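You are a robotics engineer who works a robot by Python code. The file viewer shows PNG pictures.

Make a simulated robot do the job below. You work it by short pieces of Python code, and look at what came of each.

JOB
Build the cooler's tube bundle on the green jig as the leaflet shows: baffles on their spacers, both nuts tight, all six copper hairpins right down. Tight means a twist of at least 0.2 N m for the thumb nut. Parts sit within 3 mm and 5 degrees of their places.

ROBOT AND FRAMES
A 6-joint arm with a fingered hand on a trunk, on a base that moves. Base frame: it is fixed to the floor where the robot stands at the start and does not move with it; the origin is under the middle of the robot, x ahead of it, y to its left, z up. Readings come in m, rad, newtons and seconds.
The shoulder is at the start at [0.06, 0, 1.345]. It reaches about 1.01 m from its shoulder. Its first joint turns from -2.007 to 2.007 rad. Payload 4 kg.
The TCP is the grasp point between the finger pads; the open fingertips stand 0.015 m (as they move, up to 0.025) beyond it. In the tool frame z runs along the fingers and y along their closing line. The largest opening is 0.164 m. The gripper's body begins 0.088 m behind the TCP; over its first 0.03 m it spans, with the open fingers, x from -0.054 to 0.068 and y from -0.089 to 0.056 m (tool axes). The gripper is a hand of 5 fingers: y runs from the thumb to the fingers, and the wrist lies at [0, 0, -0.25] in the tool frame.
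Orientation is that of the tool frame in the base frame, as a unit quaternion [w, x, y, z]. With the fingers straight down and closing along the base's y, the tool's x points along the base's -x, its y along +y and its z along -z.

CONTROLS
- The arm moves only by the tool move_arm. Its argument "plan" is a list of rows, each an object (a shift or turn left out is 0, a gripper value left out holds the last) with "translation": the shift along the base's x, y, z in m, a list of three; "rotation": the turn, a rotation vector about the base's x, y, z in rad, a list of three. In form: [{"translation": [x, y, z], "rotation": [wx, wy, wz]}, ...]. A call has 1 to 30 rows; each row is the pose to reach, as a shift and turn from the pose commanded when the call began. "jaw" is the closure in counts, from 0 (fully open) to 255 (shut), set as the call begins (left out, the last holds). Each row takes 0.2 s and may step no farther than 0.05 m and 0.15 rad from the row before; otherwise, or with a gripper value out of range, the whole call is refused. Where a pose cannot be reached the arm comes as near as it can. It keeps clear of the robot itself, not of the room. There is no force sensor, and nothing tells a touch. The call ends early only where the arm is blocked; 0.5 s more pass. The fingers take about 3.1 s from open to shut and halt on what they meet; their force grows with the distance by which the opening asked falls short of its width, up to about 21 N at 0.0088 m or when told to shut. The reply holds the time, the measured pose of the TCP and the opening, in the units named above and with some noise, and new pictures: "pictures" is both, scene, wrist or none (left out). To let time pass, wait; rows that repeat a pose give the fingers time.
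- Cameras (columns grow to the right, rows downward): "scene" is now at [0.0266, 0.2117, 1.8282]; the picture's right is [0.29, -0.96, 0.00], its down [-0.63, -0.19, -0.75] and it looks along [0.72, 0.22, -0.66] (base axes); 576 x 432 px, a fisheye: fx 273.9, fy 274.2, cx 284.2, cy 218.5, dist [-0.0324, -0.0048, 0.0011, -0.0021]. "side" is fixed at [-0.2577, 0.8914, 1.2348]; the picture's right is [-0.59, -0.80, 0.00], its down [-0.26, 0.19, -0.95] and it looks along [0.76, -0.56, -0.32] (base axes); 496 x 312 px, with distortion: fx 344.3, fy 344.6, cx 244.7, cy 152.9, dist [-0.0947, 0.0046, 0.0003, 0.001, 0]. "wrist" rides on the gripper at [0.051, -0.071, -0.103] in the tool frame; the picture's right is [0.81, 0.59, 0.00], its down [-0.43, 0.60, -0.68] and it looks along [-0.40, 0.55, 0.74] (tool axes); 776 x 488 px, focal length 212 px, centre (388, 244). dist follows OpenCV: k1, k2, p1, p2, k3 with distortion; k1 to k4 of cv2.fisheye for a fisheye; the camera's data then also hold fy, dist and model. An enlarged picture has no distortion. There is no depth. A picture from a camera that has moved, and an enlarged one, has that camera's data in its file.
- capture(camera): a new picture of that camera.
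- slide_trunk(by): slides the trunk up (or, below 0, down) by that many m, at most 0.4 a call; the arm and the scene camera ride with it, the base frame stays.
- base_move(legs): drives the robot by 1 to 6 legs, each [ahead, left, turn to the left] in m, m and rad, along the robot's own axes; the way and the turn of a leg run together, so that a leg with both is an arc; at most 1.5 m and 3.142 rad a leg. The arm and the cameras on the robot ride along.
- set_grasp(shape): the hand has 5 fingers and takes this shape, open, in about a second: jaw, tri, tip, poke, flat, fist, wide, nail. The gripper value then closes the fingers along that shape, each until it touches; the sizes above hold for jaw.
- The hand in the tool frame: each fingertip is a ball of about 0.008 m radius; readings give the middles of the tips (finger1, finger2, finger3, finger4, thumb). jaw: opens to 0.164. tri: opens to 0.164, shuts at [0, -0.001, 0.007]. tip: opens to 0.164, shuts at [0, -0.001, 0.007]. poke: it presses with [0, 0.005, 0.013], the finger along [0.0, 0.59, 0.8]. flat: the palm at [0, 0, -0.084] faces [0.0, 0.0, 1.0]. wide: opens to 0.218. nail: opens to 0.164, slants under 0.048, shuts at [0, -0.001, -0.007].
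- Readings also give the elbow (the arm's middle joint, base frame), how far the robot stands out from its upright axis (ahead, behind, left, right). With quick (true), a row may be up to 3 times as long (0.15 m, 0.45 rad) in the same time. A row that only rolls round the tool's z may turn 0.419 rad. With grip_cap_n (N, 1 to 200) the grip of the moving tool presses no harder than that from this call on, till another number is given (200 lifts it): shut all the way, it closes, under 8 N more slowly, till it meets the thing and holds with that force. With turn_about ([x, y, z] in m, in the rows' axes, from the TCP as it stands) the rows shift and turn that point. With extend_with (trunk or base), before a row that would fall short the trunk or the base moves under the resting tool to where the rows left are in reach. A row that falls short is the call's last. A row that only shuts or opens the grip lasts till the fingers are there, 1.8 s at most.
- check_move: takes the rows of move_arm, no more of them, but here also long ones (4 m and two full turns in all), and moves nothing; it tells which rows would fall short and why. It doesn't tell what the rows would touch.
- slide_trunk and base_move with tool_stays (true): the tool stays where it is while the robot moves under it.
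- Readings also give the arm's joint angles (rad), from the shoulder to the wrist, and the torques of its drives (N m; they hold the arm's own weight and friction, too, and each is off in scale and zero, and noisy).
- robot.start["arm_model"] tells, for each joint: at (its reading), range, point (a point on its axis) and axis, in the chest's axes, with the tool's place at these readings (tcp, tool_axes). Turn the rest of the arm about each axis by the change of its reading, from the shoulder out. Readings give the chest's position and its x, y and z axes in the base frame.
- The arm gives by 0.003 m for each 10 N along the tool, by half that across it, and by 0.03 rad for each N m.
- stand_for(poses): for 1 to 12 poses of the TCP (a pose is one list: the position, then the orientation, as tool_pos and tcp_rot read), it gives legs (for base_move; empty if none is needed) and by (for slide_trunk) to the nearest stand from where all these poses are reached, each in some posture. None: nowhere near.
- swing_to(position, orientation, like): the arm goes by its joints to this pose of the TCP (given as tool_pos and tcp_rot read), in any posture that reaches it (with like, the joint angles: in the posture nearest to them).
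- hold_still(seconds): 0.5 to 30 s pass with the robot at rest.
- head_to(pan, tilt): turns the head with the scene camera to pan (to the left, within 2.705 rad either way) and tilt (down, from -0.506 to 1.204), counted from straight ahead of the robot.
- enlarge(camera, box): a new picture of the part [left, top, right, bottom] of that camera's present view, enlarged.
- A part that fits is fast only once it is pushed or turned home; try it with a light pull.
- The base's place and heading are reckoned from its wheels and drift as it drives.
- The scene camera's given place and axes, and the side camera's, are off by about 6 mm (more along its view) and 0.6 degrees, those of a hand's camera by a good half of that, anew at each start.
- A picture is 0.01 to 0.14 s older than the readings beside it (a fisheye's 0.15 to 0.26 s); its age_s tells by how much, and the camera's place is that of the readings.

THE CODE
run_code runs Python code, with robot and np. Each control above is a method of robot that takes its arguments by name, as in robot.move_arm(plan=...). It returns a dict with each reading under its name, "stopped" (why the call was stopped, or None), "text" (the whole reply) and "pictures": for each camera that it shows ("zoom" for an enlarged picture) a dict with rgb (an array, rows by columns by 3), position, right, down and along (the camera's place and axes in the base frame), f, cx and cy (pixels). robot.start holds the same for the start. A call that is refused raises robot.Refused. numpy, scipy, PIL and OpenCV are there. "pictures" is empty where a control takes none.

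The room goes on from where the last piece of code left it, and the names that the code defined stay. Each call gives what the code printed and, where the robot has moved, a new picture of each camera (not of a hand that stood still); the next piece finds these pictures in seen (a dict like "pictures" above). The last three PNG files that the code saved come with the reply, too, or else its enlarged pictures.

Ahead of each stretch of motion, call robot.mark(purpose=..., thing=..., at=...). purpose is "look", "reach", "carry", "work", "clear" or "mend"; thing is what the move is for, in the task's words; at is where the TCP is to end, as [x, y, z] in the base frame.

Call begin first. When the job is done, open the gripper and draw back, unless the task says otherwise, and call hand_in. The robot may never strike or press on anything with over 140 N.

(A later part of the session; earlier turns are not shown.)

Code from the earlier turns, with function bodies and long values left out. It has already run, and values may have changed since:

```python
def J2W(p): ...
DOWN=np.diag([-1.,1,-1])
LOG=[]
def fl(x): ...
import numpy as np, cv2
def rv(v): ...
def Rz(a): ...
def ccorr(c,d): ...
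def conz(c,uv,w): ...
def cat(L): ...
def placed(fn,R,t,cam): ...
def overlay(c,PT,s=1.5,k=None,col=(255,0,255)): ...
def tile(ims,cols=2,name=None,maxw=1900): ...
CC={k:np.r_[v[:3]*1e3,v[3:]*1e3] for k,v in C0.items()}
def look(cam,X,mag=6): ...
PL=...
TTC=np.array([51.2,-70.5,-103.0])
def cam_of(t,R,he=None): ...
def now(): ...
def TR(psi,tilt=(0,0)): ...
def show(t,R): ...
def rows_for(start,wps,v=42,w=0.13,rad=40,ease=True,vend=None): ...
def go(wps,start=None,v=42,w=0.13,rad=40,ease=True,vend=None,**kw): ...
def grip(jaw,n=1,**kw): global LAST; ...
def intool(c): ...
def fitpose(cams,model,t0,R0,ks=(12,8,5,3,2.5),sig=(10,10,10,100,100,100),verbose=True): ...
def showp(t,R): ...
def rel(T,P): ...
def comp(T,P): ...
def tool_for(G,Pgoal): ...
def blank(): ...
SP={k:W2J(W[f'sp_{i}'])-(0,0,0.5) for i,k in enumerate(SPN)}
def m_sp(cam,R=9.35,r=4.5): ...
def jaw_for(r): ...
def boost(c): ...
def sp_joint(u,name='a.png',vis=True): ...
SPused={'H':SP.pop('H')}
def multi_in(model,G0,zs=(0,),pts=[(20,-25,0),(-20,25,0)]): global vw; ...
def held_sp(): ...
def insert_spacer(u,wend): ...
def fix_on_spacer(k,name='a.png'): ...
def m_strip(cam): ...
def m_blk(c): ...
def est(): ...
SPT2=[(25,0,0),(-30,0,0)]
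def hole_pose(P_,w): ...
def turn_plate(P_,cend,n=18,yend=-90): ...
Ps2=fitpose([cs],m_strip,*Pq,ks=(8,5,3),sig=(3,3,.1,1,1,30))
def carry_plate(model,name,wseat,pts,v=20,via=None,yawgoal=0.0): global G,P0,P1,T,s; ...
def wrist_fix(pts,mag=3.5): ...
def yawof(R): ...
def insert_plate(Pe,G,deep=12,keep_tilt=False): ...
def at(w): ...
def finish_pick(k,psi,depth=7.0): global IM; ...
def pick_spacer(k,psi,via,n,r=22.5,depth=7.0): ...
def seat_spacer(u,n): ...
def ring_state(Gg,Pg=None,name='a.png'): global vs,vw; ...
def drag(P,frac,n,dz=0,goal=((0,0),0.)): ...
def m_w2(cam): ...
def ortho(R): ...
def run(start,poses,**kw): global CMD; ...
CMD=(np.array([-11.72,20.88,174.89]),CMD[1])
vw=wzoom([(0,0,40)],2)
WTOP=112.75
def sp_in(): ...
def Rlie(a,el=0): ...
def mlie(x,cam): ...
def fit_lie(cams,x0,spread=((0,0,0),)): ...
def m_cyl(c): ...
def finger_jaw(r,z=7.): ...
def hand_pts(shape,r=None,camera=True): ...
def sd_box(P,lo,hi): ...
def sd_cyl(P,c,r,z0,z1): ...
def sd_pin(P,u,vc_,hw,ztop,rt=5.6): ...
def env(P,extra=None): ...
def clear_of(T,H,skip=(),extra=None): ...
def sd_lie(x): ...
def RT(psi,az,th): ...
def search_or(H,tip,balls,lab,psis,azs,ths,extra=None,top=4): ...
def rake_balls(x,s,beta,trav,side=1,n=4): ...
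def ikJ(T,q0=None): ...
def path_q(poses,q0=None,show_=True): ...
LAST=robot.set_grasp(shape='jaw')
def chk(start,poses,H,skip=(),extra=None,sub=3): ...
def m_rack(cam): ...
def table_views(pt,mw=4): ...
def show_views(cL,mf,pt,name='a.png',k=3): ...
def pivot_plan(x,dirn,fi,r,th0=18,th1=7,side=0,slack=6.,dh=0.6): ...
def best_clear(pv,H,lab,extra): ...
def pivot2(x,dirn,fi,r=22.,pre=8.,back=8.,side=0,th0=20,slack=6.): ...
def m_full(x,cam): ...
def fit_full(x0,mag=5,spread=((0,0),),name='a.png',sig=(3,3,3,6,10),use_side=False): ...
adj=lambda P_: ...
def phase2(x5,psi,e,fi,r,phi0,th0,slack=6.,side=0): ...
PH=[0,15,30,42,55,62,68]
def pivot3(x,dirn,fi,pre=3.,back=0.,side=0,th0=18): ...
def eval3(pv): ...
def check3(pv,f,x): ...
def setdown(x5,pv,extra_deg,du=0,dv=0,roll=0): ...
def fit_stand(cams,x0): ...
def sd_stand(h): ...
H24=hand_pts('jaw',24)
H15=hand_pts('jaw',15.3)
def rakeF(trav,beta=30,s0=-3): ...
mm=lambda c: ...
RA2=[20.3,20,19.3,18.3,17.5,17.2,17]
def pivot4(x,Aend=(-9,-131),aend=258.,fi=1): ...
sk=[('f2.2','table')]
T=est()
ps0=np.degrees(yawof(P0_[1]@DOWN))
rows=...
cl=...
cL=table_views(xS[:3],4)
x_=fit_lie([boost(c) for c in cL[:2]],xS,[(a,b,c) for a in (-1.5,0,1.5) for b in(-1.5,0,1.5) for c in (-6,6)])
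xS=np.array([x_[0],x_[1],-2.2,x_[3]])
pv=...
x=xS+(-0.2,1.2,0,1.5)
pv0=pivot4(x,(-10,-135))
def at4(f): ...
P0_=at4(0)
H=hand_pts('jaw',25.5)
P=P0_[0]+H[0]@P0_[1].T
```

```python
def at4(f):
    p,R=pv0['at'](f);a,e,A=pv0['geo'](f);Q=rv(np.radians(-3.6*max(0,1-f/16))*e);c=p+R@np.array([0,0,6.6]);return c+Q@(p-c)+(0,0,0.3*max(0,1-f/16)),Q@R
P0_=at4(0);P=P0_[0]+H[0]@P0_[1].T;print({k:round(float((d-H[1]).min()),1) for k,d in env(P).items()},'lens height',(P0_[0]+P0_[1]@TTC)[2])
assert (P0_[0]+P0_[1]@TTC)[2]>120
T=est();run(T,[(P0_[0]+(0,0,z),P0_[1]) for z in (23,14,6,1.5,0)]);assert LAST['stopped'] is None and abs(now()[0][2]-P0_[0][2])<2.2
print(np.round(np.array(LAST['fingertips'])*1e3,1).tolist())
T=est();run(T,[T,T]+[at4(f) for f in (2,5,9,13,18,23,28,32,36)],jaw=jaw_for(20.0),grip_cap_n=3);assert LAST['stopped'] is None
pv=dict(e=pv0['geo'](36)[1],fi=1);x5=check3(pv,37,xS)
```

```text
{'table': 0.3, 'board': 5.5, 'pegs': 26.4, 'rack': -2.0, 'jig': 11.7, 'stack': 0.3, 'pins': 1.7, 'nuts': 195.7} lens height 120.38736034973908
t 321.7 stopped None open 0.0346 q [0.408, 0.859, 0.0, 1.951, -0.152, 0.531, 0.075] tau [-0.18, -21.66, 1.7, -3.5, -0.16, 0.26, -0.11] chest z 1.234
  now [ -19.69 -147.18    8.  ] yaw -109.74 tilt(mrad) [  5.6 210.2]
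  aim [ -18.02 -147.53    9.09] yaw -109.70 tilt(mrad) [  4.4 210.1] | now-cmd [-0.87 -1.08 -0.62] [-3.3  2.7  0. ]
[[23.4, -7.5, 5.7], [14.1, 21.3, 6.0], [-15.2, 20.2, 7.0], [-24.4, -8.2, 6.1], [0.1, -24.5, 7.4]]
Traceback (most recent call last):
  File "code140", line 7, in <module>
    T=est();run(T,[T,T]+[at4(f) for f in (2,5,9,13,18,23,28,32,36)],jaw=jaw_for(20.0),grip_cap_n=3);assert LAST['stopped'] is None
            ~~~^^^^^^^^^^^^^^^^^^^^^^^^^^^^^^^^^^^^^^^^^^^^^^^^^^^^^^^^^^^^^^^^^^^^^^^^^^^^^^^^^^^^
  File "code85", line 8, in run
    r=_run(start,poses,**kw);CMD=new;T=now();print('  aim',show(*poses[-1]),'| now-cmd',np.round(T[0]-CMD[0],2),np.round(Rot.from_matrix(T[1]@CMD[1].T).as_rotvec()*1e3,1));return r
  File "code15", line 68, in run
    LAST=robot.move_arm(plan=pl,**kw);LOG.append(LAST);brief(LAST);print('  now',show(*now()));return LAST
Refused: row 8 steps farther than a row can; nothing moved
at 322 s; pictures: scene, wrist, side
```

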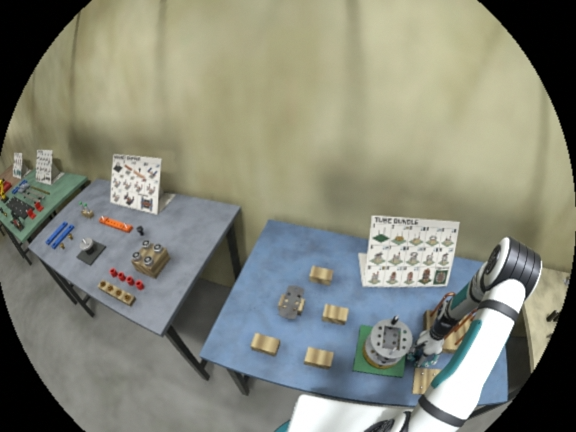

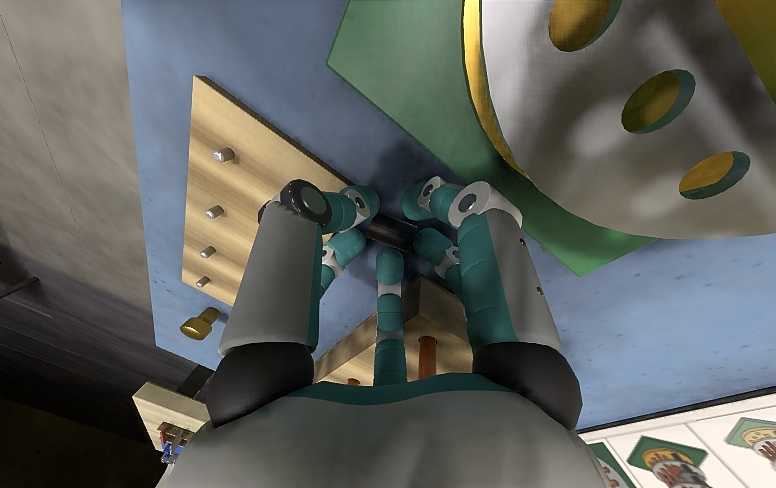

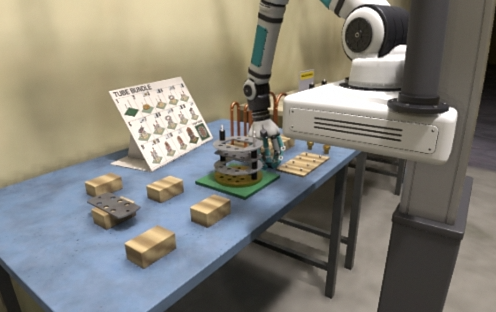

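```python
T=est();run(T,[T,T]+[at4(f) for f in (1.5,4,7,10.5,14,17.5,21,24.5,28,31.5,35,38)],jaw=jaw_for(20.0),grip_cap_n=3);assert LAST['stopped'] is None
pv=dict(e=pv0['geo'](38)[1],fi=1);x5=check3(pv,39,xS)
```

```text
t 325.5 stopped None open 0.0261 q [0.628, 0.829, 0.0, 2.056, 0.82, 0.485, -1.962] tau [-0.71, -19.89, 1.74, -3.16, -0.16, 0.4, -0.04] chest z 1.2339
  now [ -13.38 -135.81   16.93] yaw -57.85 tilt(mrad) [ 331.9 -134.3]
  aim [ -12.9  -135.47   15.48] yaw -57.94 tilt(mrad) [ 334.6 -134.8] | now-cmd [ 0.31 -1.77  1.93] [-7.6 -1.6  0.1]
[[17.3, -6.0, 3.5], [10.9, 16.3, 5.3], [-10.3, 13.5, 4.0], [-18.3, -6.1, 4.7], [0.1, -17.9, 6.6]]
 score 56 centre [ -10.86 -129.27    6.03] az -114.7 el -37.9 sd [0.08 0.05 0.07 0.75 0.73]
 tips in spacer frame (down, side, axial) [[-7.0, -17.1, -4.0], [-0.5, 0.5, -17.8], [-5.7, 16.6, -4.8], [-11.2, 12.5, 15.3], [-9.7, -9.4, 15.4]] dist [9.2 2.8 8.3 7.6 4.2]
 lowest point -10.398437990040208
at 326 s; pictures: scene, wrist, side, a.png
```

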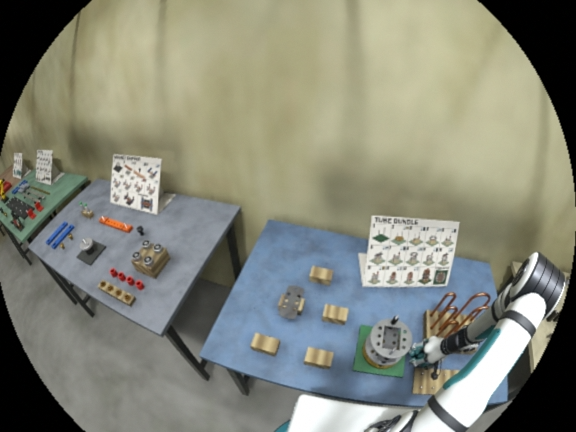

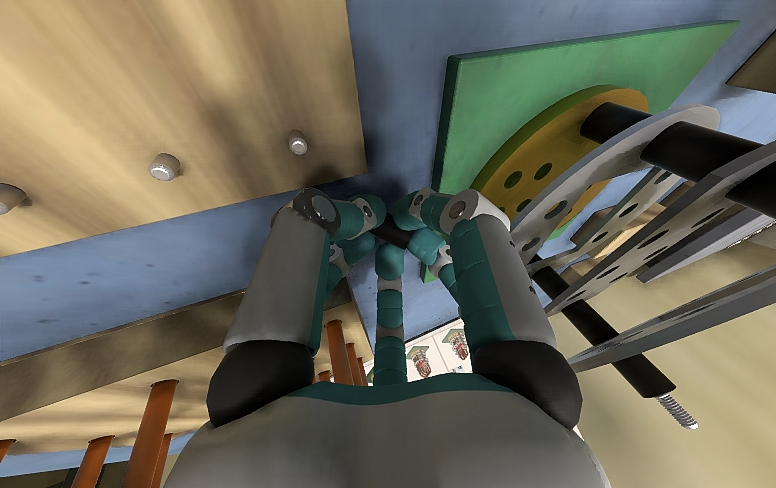

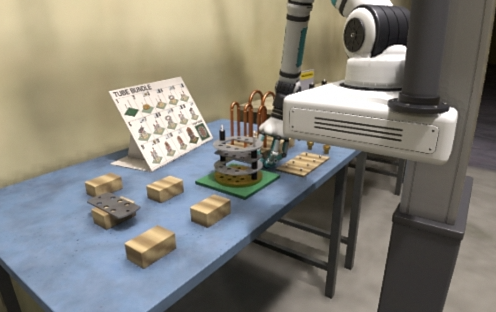

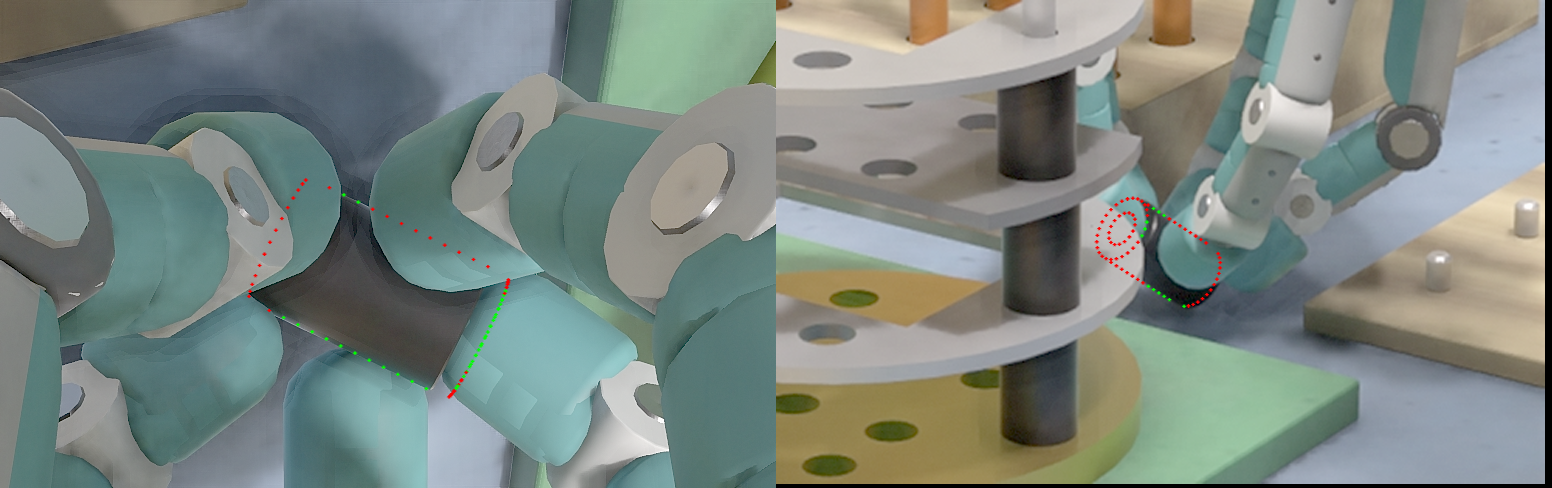

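```python
T=est();run(T,[T]+[at4(f) for f in (40.5,44,48,52,55)],jaw=jaw_for(17.8));assert LAST['stopped'] is None
pv=dict(e=pv0['geo'](55)[1],fi=1);x5=check3(pv,56,xS);assert 50<-np.degrees(x5[4]*1e-2)<64
T=est();run(T,[at4(f) for f in (58,62,66,68)],jaw=jaw_for(15.8));assert LAST['stopped'] is None
x5=check3(pv,66,xS)
```

```text
t 327.1 stopped None open 0.0259 q [0.721, 0.935, 0.0, 1.901, 0.756, 0.768, -2.124] tau [-0.2, -21.38, 1.42, -3.41, -0.07, 0.44, -0.06] chest z 1.2338
  now [ -13.85 -140.84   17.53] yaw -48.23 tilt(mrad) [ 563.5 -120.2]
  aim [ -11.06 -140.     17.13] yaw -48.00 tilt(mrad) [ 563.4 -119.7] | now-cmd [-2.05 -2.24  0.85] [-3.6 -0.3 -5.4]
[[17.3, -6.0, 3.5], [12.1, 16.2, 6.1], [-9.0, 12.8, 4.9], [-17.1, -5.4, 4.8], [-0.3, -16.7, 4.8]]
 score 56 centre [ -10.78 -132.52    6.45] az -101.4 el -55.7 sd [0.06 0.06 0.04 0.52 0.47]
 tips in spacer frame (down, side, axial) [[-6.7, -16.2, -8.3], [1.3, 1.2, -21.0], [-5.8, 16.1, -7.4], [-13.4, 11.8, 10.5], [-12.9, -8.4, 9.7]] dist [8.3 6.  7.9 8.6 6.2]
 lowest point -11.10234817176524
t 328.2 stopped None open 0.0258 q [0.794, 1.035, 0.0, 1.785, 0.773, 0.967, -2.187] tau [-0.96, -21.85, 1.72, -3.44, -0.13, 0.77, 0.01] chest z 1.2338
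  now [ -14.22 -144.98   15.49] yaw -48.08 tilt(mrad) [ 743.7 -156.7]
  aim [ -12.36 -146.09   16.33] yaw -48.00 tilt(mrad) [ 742.6 -157.9] | now-cmd [-1.   -0.23 -0.32] [-3.3  0.6 -2.7]
[[17.3, -6.0, 3.5], [11.3, 15.5, 4.6], [-9.0, 12.8, 4.9], [-16.2, -5.7, 4.1], [-0.3, -16.7, 4.8]]
 score 61 centre [ -10.85 -136.96    8.1 ] az -104.3 el -65.0 sd [0.08 0.07 0.05 0.87 0.54]
 tips in spacer frame (down, side, axial) [[-7.3, -16.9, -6.9], [-0.5, 0.1, -19.7], [-4.9, 15.3, -6.7], [-12.8, 10.9, 10.9], [-12.7, -8.5, 11.1]] dist [9.2 4.7 6.8 7.6 6.1]
 lowest point -9.359313387023946
at 331 s; pictures: scene, wrist, side, a.png
```

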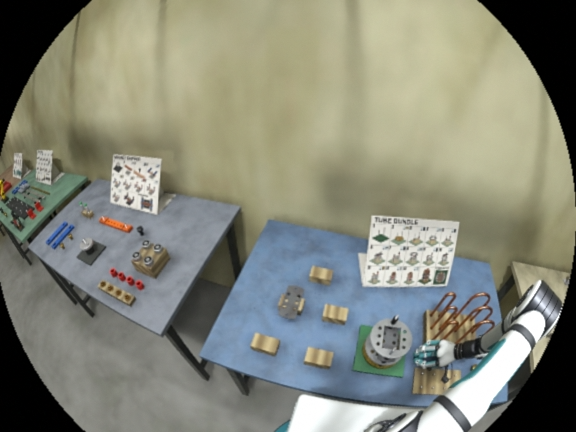

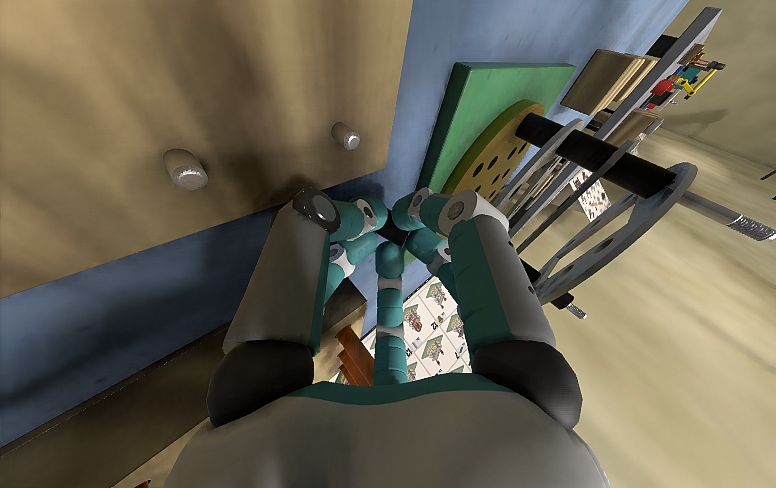

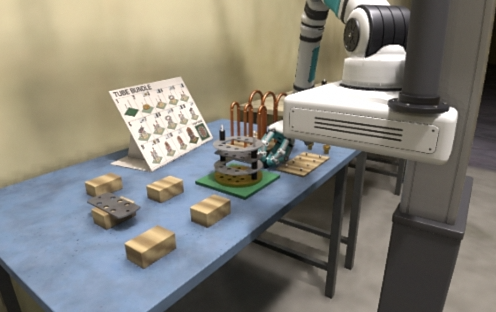

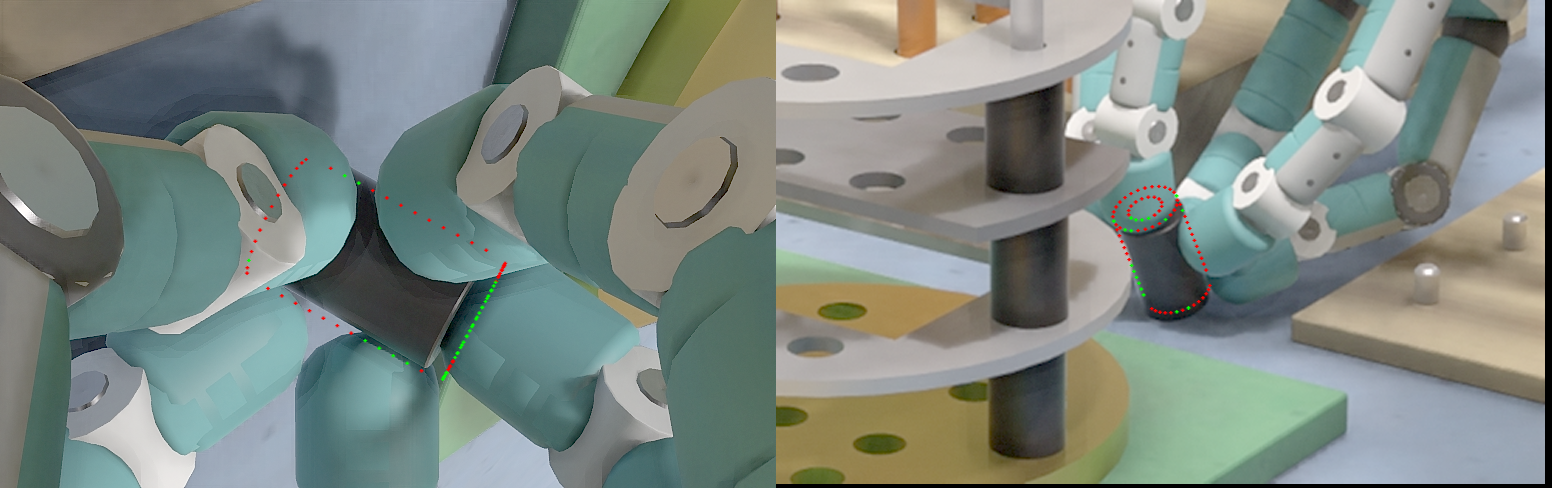

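```python
x6=fit_full(x5+(0,0,-1.5,0,-10),spread=((0,0),(0,-6),(0,6),(-1,0),(-1,-8)),use_side=True);el=-x6[4]*1e-2;low=x6[2]-15*np.sin(el)-9.15*np.cos(el);print(low)
assert np.degrees(el)>66 and low<-10
T=est();ez=-T[1][:,2]
rows=[T,(T[0]+(0,0,0.8),T[1]),(T[0]+(-.3,0,2.5),T[1]),(T[0]+(-1,0,3.5)+3*ez,T[1]),(T[0]+(-3,0,5)+9*ez,T[1]),(T[0]+(-5,0,9)+15*ez,T[1])]
chk(rows[1],rows[2:],hand_pts('jaw',24))
run(T,rows,jaw=jaw_for(24));assert LAST['stopped'] is None
h=np.r_[(x6[:3]+pv['e']*(15*np.cos(el)+9.15*(1-np.sin(el))))[:2],18.7]
cL=table_views(h-(0,0,15),3);h=fit_stand([boost(c) for c in cL[1:]],h)
show_views(cL,lambda t:placed(m_sp,np.eye(3),h,t),h-(0,0,15),k=None)
```

```text
score 63 centre [ -11.48 -136.8     6.04] az -104.2 el -72.1 sd [0.07 0.06 0.06 1.12 0.52]
 tips in spacer frame (down, side, axial) [[-7.0, -16.3, -9.7], [1.3, 0.8, -21.6], [-4.7, 16.0, -9.2], [-14.7, 11.5, 7.3], [-14.6, -7.9, 7.5]] dist [8.5 6.6 7.4 9.4 7.4]
-11.04034361454935
  clearance (np.float64(0.8), 'board', 'f5.1')
t 337.6 stopped None open 0.0316 q [0.819, 0.984, 0.0, 1.812, 0.742, 0.99, -2.173] tau [-0.79, -22.48, 1.58, -4.0, -0.03, 1.05, 0.02] chest z 1.2337
  now [ -22.26 -155.53   37.02] yaw -48.23 tilt(mrad) [ 743. -157.]
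  aim [ -19.48 -156.2    36.22] yaw -48.00 tilt(mrad) [ 742.6 -157.9] | now-cmd [-2.   -0.75  1.27] [-3.3  1.8 -4.9]
 standing fit (np.int64(84), array([ -13.3436, -144.3097,   18.7032]))
at 338 s; pictures: scene, wrist, side, a.png
```

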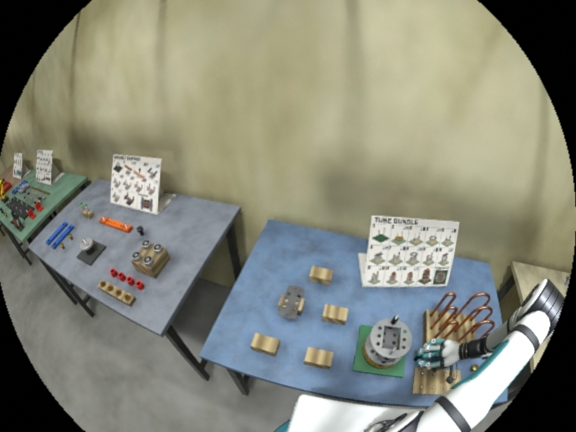

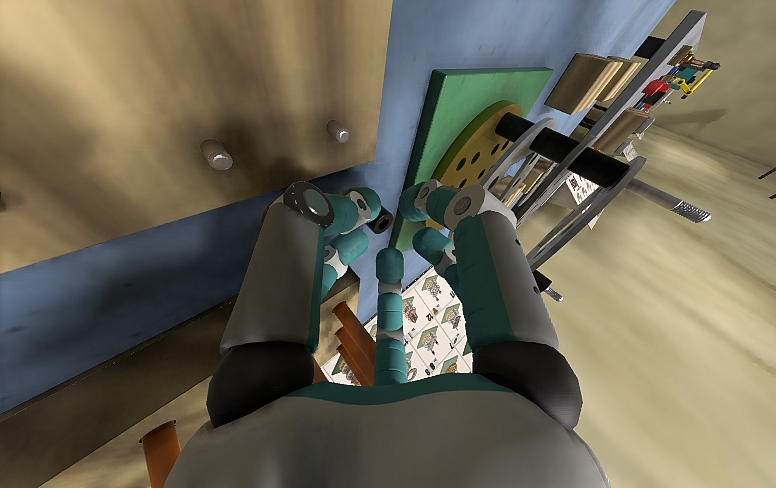

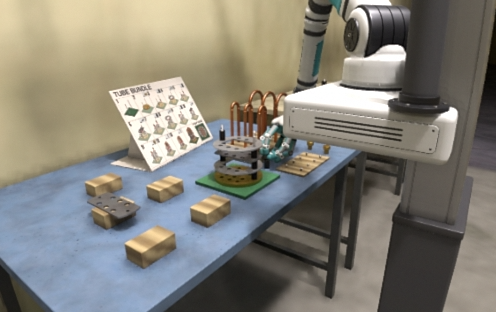

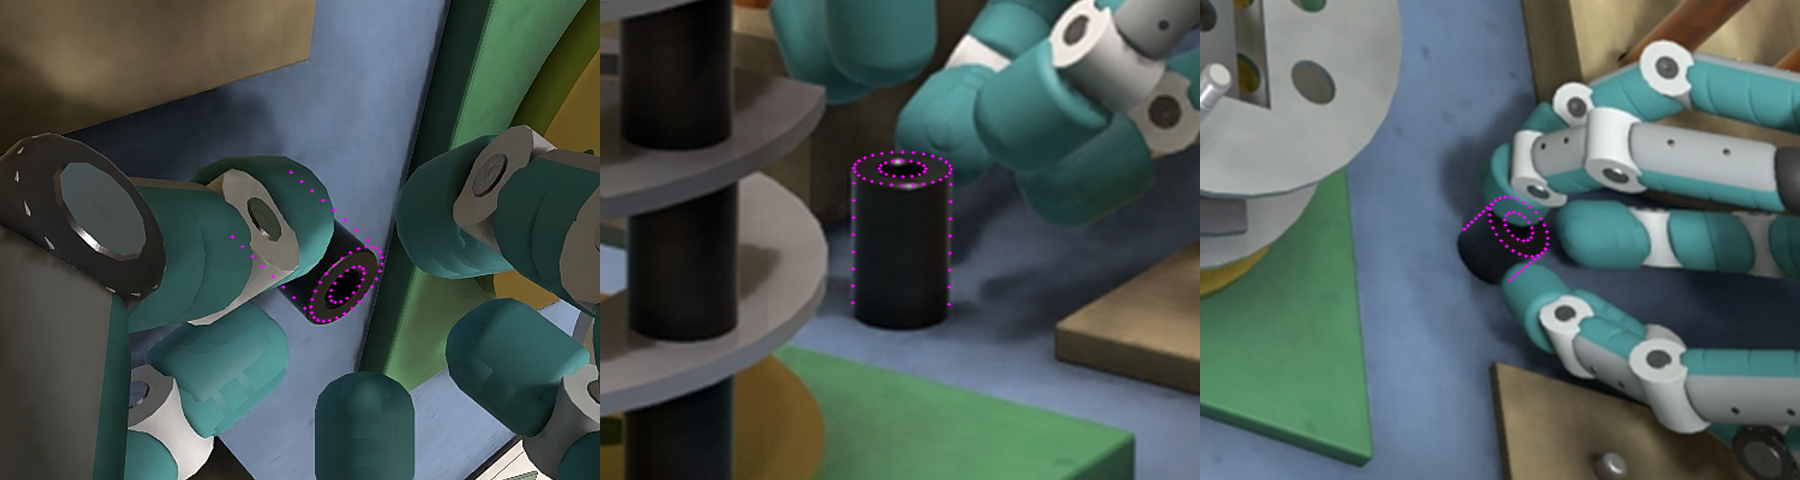

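```python
h[2]=18.7;SP['F']=h;ex={'S':sd_stand(h)}
cl=[(float(min(clear_of((np.r_[h[:2],z],TR(p)),H24)[0] for z in (14,40,70,100))),p) for p in range(-8,13,2)];print(cl);psi=max(cl)[1]
robot.mark(purpose='reach',thing='spacer 8',at=fl(J2W(h-(0,0,4.4))))
T=est();rows=rows_for(T,[((-25,-158,54),RT(-36,256,29)),((h[0]-6,h[1]-2,52),RT(psi-6,256,6)),((h[0],h[1],45),TR(psi))],v=14,w=0.14,rad=10,vend=[.7,.4])
assert chk(rows[0],rows[1:],H24,(),ex)>1;run(T,rows);assert LAST['stopped'] is None
st,sc,IM=fix_on_spacer('F');print(' true',show(*st),'est',est()[0]);assert sc>35 and np.linalg.norm(st[0]-est()[0])<2.2
go([((h[0],h[1],32),TR(psi)),((h[0],h[1],14.3),TR(psi))],start=st,v=11,rad=4);assert LAST['stopped'] is None
grip(jaw_for(14.6),grip_cap_n=4);SPused['F']=SP.pop('F');assert held_sp()
robot.mark(purpose='carry',thing='spacer 8 onto the near rod',at=fl(J2W((-60,0,138))))
T=est();rows=rows_for(T,[((h[0],h[1],150),TR(psi)),((-24,-112,182),TR(0))],v=17,rad=20,vend=[.9,.7]);assert chk(T,rows,H15)>2
run(T,rows);assert LAST['stopped'] is None and held_sp();print(np.round(np.array(LAST['fingertips'])*1e3,1).tolist())
T=est();rows=rows_for(T,[((-48,-38,200),TR(0)),((-60,0,198),TR(0)),((-60,0,189.5),TR(0))],v=17,rad=10,vend=[.6,.3,.15]);assert chk(T,rows,H15)>2
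run(T,rows);assert LAST['stopped'] is None and held_sp();print(np.round(np.array(LAST['fingertips'])*1e3,1).tolist())
SPZ=-5.2;Tw,Ps,bot,sc=sp_joint(-60);print(' true-cmd',Tw[0]-CMD[0])
```

```text
[(-2.7, -8), (-1.4, -6), (-0.0, -4), (1.3, -2), (2.7, 0), (4.1, 2), (5.5, 4), (7.0, 6), (8.4, 8), (8.6, 10), (7.6, 12)]
  clearance (np.float64(5.7), 'pins', 'f4.1')
t 340.2 stopped None open 0.0315 q [0.443, 0.7, 0.0, 2.131, 0.003, 0.311, -2.19] tau [-0.25, -20.17, 1.62, -3.49, -0.25, -0.05, -0.05] chest z 1.2341
  now [ -12.98 -144.28   44.4 ] yaw 10.01 tilt(mrad) [-0.1  1.7]
  aim [ -13.34 -144.31   45.  ] yaw 10.00 tilt(mrad) [ 0. -0.] | now-cmd [ 1.19 -1.42 -0.12] [-0.2 -3.4  0.1]
 spacer fix F 57 [ 0.3806 -0.2417 -0.1274]
 true [ -13.01 -144.52   44.85] yaw 10.00 tilt(mrad) [ 0. -0.] est [ -13.3878 -144.2737   44.9821]
t 341.7 stopped None open 0.0315 q [0.442, 0.784, 0.0, 2.101, 0.007, 0.258, -2.19] tau [-0.13, -20.61, 1.62, -3.33, -0.21, -0.08, -0.04] chest z 1.2341
  now [ -14.22 -143.53   13.11] yaw 10.00 tilt(mrad) [1.2 1.5]
  aim [ -13.34 -144.31   14.3 ] yaw 10.00 tilt(mrad) [0. 0.] | now-cmd [ 0.29 -0.88 -0.85] [ 1.1 -3.6 -0.1]
t 342.9 stopped None open 0.0163 q [0.442, 0.782, 0.0, 2.101, 0.005, 0.258, -2.19] tau [-0.31, -20.27, 1.45, -3.57, -0.21, 0.0, -0.04] chest z 1.2341
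  tips [[14.2, -5.2, 6.1], [8.8, 13.1, 6.4], [-8.6, 13.3, 6.5], [-13.1, -5.0, 6.9], [-0.5, -14.7, 5.8]] r [15.1 15.8 15.8 14.  14.7]
  clearance (np.float64(11.8), 'rack', 'f4.1')
t 345.8 stopped None open 0.0164 q [0.38, 0.297, 0.0, 2.262, 0.002, 0.583, -1.95] tau [-0.76, -16.11, 1.93, -6.26, -0.2, 0.13, -0.04] chest z 1.2337
  now [ -23.66 -112.86  182.57] yaw -0.09 tilt(mrad) [0.3 0.5]
  aim [ -24. -112.  182.] yaw 0.00 tilt(mrad) [0. 0.] | now-cmd [ 1.12 -2.28  1.03] [-0.7 -4.5 -1.5]
[[14.2, -5.2, 6.1], [8.8, 13.1, 6.4], [-8.6, 13.3, 6.5], [-14.3, -3.2, 6.0], [-0.5, -14.7, 5.8]]
  clearance (np.float64(16.1), 'stack', 'f1.2')
t 349.2 stopped None open 0.017 q [0.108, 0.147, 0.0, 2.45, 0.005, 0.545, -1.681] tau [-0.23, -11.88, 1.75, -6.02, -0.24, -0.02, -0.06] chest z 1.2337
  now [-61.68   0.39 189.58] yaw -0.10 tilt(mrad) [1.7 0.2]
  aim [-60.    0.  189.5] yaw 0.00 tilt(mrad) [0. 0.] | now-cmd [-1.02 -0.98  0.5 ] [ 0.7 -4.8 -1.8]
[[14.2, -5.2, 6.1], [8.9, 12.4, 6.3], [-8.8, 12.3, 6.4], [-14.0, -5.0, 7.6], [-0.1, -16.8, 6.5]]
 fit: [(150, 156, 0.16), (174, 179, 0.16), (36, 40, 0.2), (148, 152, 0.15)]
 tool by hand camera [-60.95  -0.53 190.55] yaw -0.05 tilt(mrad) [2.4 1.5] minus reading [ 0.7261 -0.9188  0.9633]
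 score 93 x [-0.2  -0.44  0.56  3.62 -5.91  9.19  9.04] top [-61.15  -0.98 196.3 ] bottom [-61.01  -0.8  166.3 ]
 true-cmd [-0.2952 -1.9015  1.4625]
at 349 s; pictures: scene, wrist, side, a.png
```

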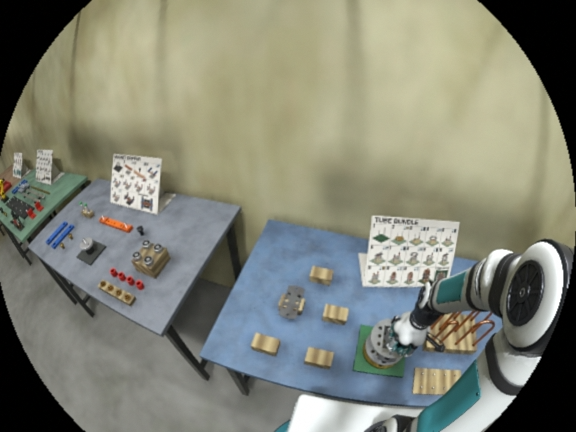

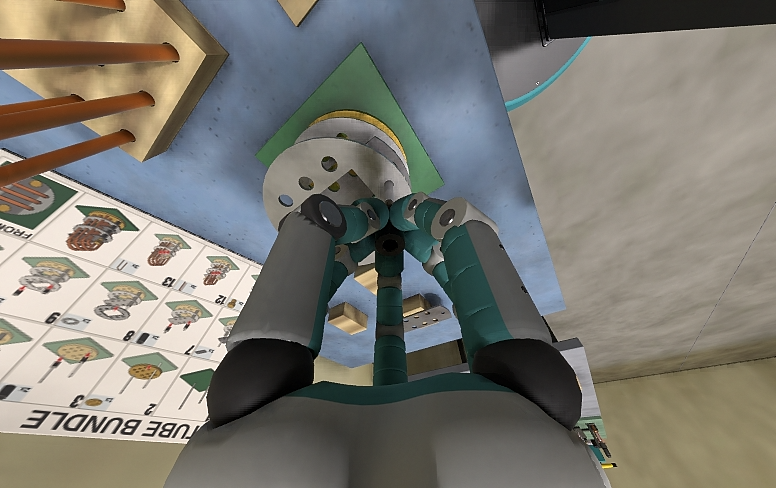

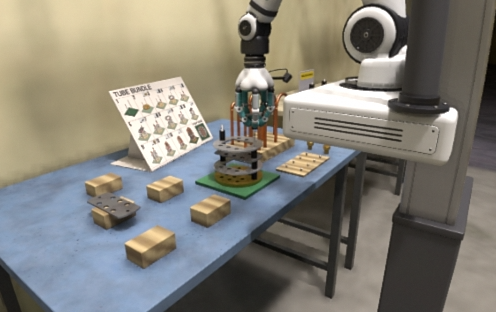

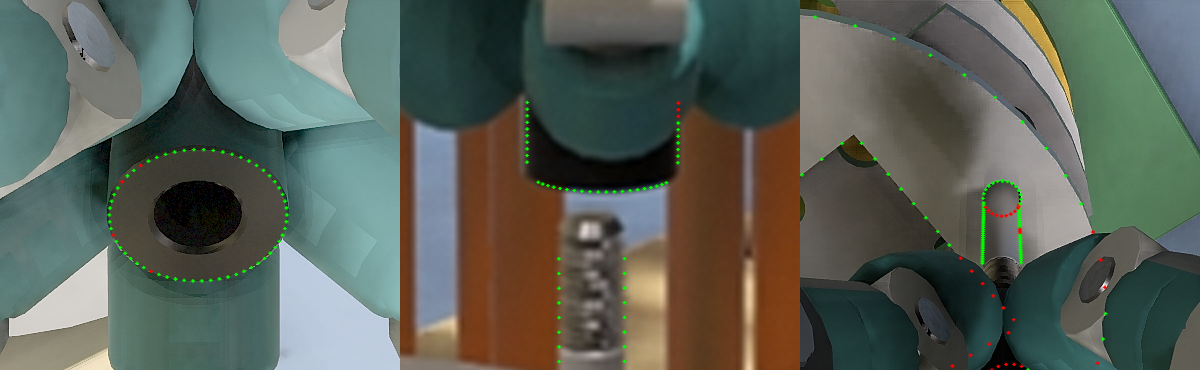

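```python
wend=Tw[0][2]-(bot[2]-WTOP-1.0);insert_spacer(-60,wend)
robot.mark(purpose='clear',thing='spacer 8',at=fl(J2W((-60,0,200))))
LAST=robot.set_grasp(shape='tri');LOG.append(LAST);print(np.round(np.array(LAST['fingertips'])*1e3,1).tolist())
Ps1=(np.array(PL['S1'][1]),np.eye(3));hp=hole_pose(Ps1,53)
robot.mark(purpose='reach',thing='second strip baffle',at=fl(J2W(hole_pose(Ps1,42.8)[0])))
go([((-60,0,212),TR(0)),((30,200,195),TR(0)),((hp[0][0],hp[0][1],125),TR(0)),hp],start=est(),v=42,rad=35,jaw=jaw_for(51),grip_cap_n=200)
assert LAST['stopped'] is None;print(np.round(np.array(LAST['fingertips'])*1e3,1).tolist())
vs=look('side',[(0,0,125),Ps1[0]],5);cs=ccorr(vs[1],CC['side']);Pq=fitpose([cs],m_strip,*Ps1,ks=(8,5,3),sig=(3,3,.1,1,1,30));print(showp(*Pq))
G,s=multi_in(m_strip,rel(hp,Ps1),(0,2,-2),pts=SPT2);st=tool_for(G,Ps1);print(show(*st),'est',est()[0])
tile([overlay(intool(vw[0]),placed(m_strip,G[1],G[0],TTC),1,k=3),cv2.resize(vs[0]['rgb'],None,fx=1.55,fy=1.55)],2,'a.png');
```

```text
t 351.1 stopped None open 0.018 q [0.105, 0.314, 0.0, 2.442, 0.005, 0.387, -1.677] tau [-0.32, -12.84, 1.76, -3.9, -0.21, 0.11, -0.06] chest z 1.2338
  now [-60.13   0.15 136.4 ] yaw -0.12 tilt(mrad) [1.7 1.9]
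  aim [-59.4    0.95 136.78] yaw -0.00 tilt(mrad) [0. 0.] | now-cmd [-0.48 -2.03 -0.13] [ 0.7 -3.1 -2. ]
[[103.9, -33.6, -3.6], [50.0, 71.1, 8.7], [-49.3, 68.7, 7.8], [-108.9, -34.9, -6.6], [0.3, -86.7, 8.9]]
t 355.8 stopped None open 0.0866 q [-0.555, 0.946, 0.0, 1.527, 0.003, 0.668, -1.016] tau [-0.3, -25.97, 1.8, -6.84, -0.26, 0.03, -0.06] chest z 1.2344
  now [109.74 348.26  52.81] yaw -0.09 tilt(mrad) [0.4 1.8]
  aim [110.31 349.12  53.  ] yaw 0.00 tilt(mrad) [0. 0.] | now-cmd [-0.33 -2.07  0.06] [-0.6 -3.2 -1.6]
[[112.4, -36.6, -11.1], [29.8, 41.4, 6.3], [-30.3, 40.4, 6.1], [-111.9, -35.9, -10.3], [0.2, -51.1, 6.4]]
 fit: [(177, 190, 0.17)]
  sd [0.1877 0.1131 0.0979 0.7741 0.6742 1.332 ]
[110.28 370.4   32.77] yaw(mrad) -0.4 tilt(mrad) [-0.3 -0.3]
   in hand score 411 [-1.61 20.94 20.49] rot [ 1.5 -1.3 -0.7] world [110.63 371.1   31.99] yaw(mrad) 0.7 tilt(mrad) [-1.5 -1.3]
[108.72 349.44  53.23] yaw -0.04 tilt(mrad) [1.5 1.3] est [109.0261 350.1538  52.4778]
at 356 s; pictures: scene, wrist, side, a.png
```

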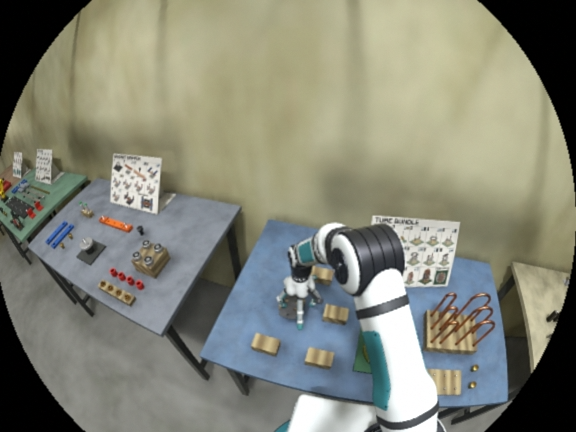

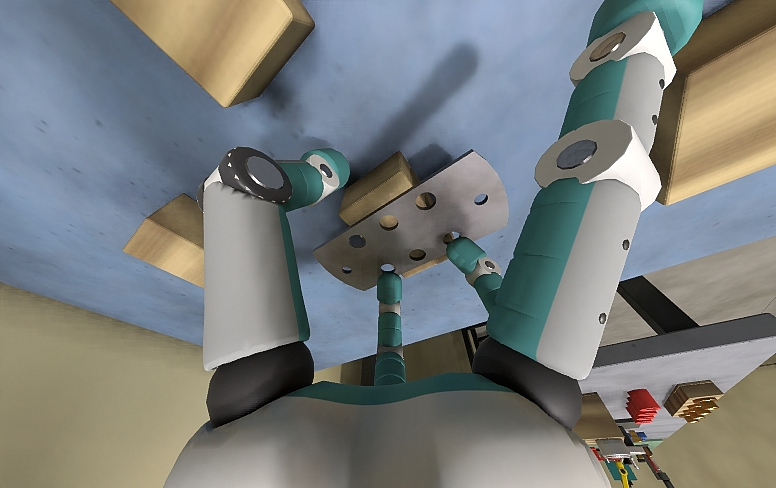

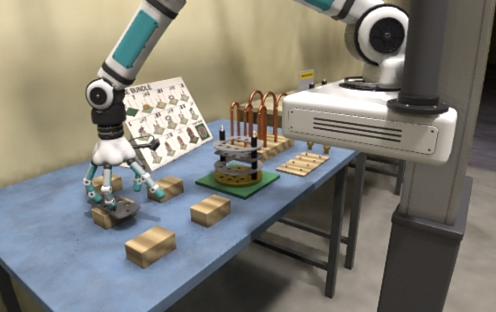

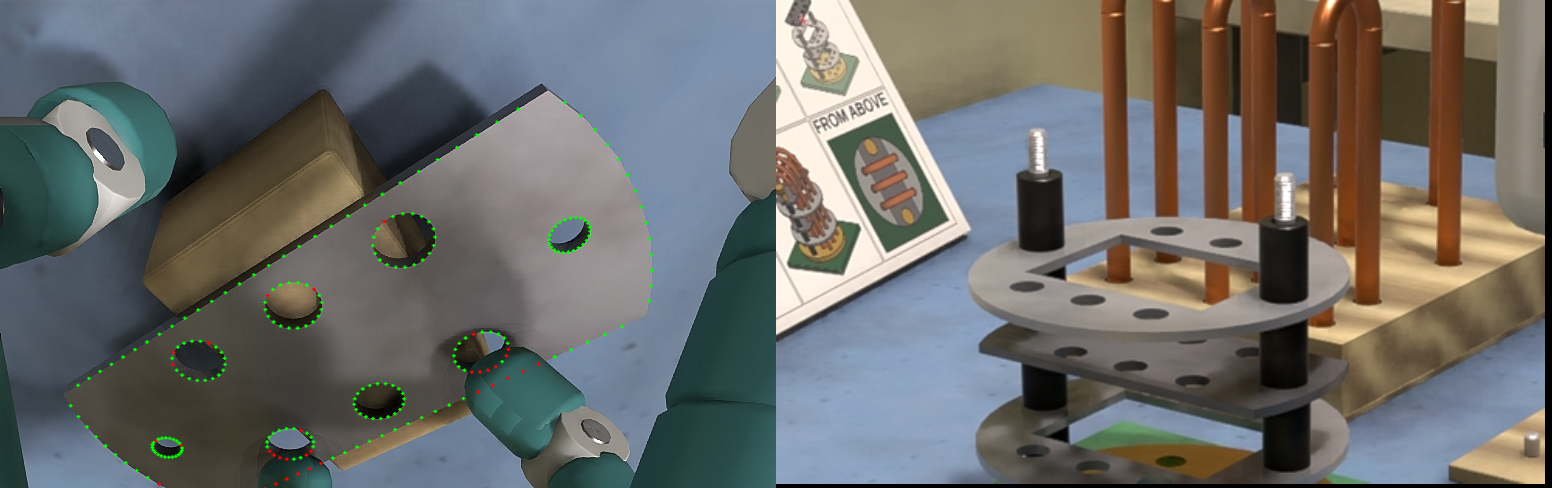

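```python
cw=dict(vw[0],**cam_of(*st));print('block corners',[np.round(conz(cw,np.array(uv,float),28.75),1) for uv in ((352,143),(186,252))],[np.round(conz(cw,np.array(uv,float),-11.3),1) for uv in ((326,89),(147,214))])
hp=hole_pose(Ps1,42.8)
run(st,[(hp[0]+(0,0,z),hp[1]) for z in (9.5,8,5,2,0)])
G,s=multi_in(m_strip,rel(hp,Ps1),(0,1,-1),pts=SPT2);assert s>250 and abs(G[0][2]-10)<1.2 and abs(G[0][1]-21.3)<1.5 and abs(G[0][0])<1.5
robot.mark(purpose='work',thing='second strip baffle, turned on its block',at=fl(J2W((88,370.4,42.8))))
turn_plate(Ps1,(109.5,370.4));assert LAST['stopped'] is None
print(np.round(np.array(LAST['fingertips'])*1e3,1).tolist())
G,s=multi_in(m_strip,G,(0,1,-1),pts=SPT2)
vs=look('side',[(110,370,40)],5);cs=ccorr(vs[0],CC['side'])
Pq=comp(est(),G);Pq=(Pq[0]*(1,1,0)+(0,0,32.75),Rz(np.arctan2(Pq[1][1,0],Pq[1][0,0])))
Ps2=fitpose([cs],m_strip,*Pq,ks=(8,5,3),sig=(3,3,.1,1,1,30));print(showp(*Ps2))
tile([overlay(intool(vw[0]),placed(m_strip,G[1],G[0],TTC),1,k=3),overlay(cs,placed(m_strip,Ps2[1],Ps2[0],cs['t']),1.8)],2,'a.png');
```

```text
block corners [array([ 78.4, 326.7,  28.8]), array([123. , 326. ,  28.8])] [array([ 82.8, 327. , -11.3]), array([144.3, 325.6, -11.3])]
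t 357.3 stopped None open 0.0854 q [-0.555, 0.97, 0.0, 1.508, 0.012, 0.656, -1.023] tau [-0.66, -23.06, 1.62, -5.93, -0.1, -0.2, -0.07] chest z 1.2341
  now [112.07 351.36  43.02] yaw -0.16 tilt(mrad) [8.1 0.6]
  aim [110.31 349.12  42.8 ] yaw 0.00 tilt(mrad) [0. 0.] | now-cmd [0.4  1.35 0.69] [ 8.6 -3.1 -3.6]
   in hand score 359 [ 0.66 19.22 11.31] rot [ 8.1  0.8 -1.3] world [109.96 369.04  30.71] yaw(mrad) 2.0 tilt(mrad) [-9.6 -0.5]
Traceback (most recent call last):
  File "code146", line 4, in <module>
    G,s=multi_in(m_strip,rel(hp,Ps1),(0,1,-1),pts=SPT2);assert s>250 and abs(G[0][2]-10)<1.2 and abs(G[0][1]-21.3)<1.5 and abs(G[0][0])<1.5
                                                               ^^^^^^^^^^^^^^^^^^^^^^^^^^^^^^^^^^^^^^^^^^^^^^^^^^^^^^^^^^^^^^^^^^^^^^^^^^^^
AssertionError
at 357 s; pictures: scene, wrist, side, 1230_zoom.png, 1231_zoom.png
```

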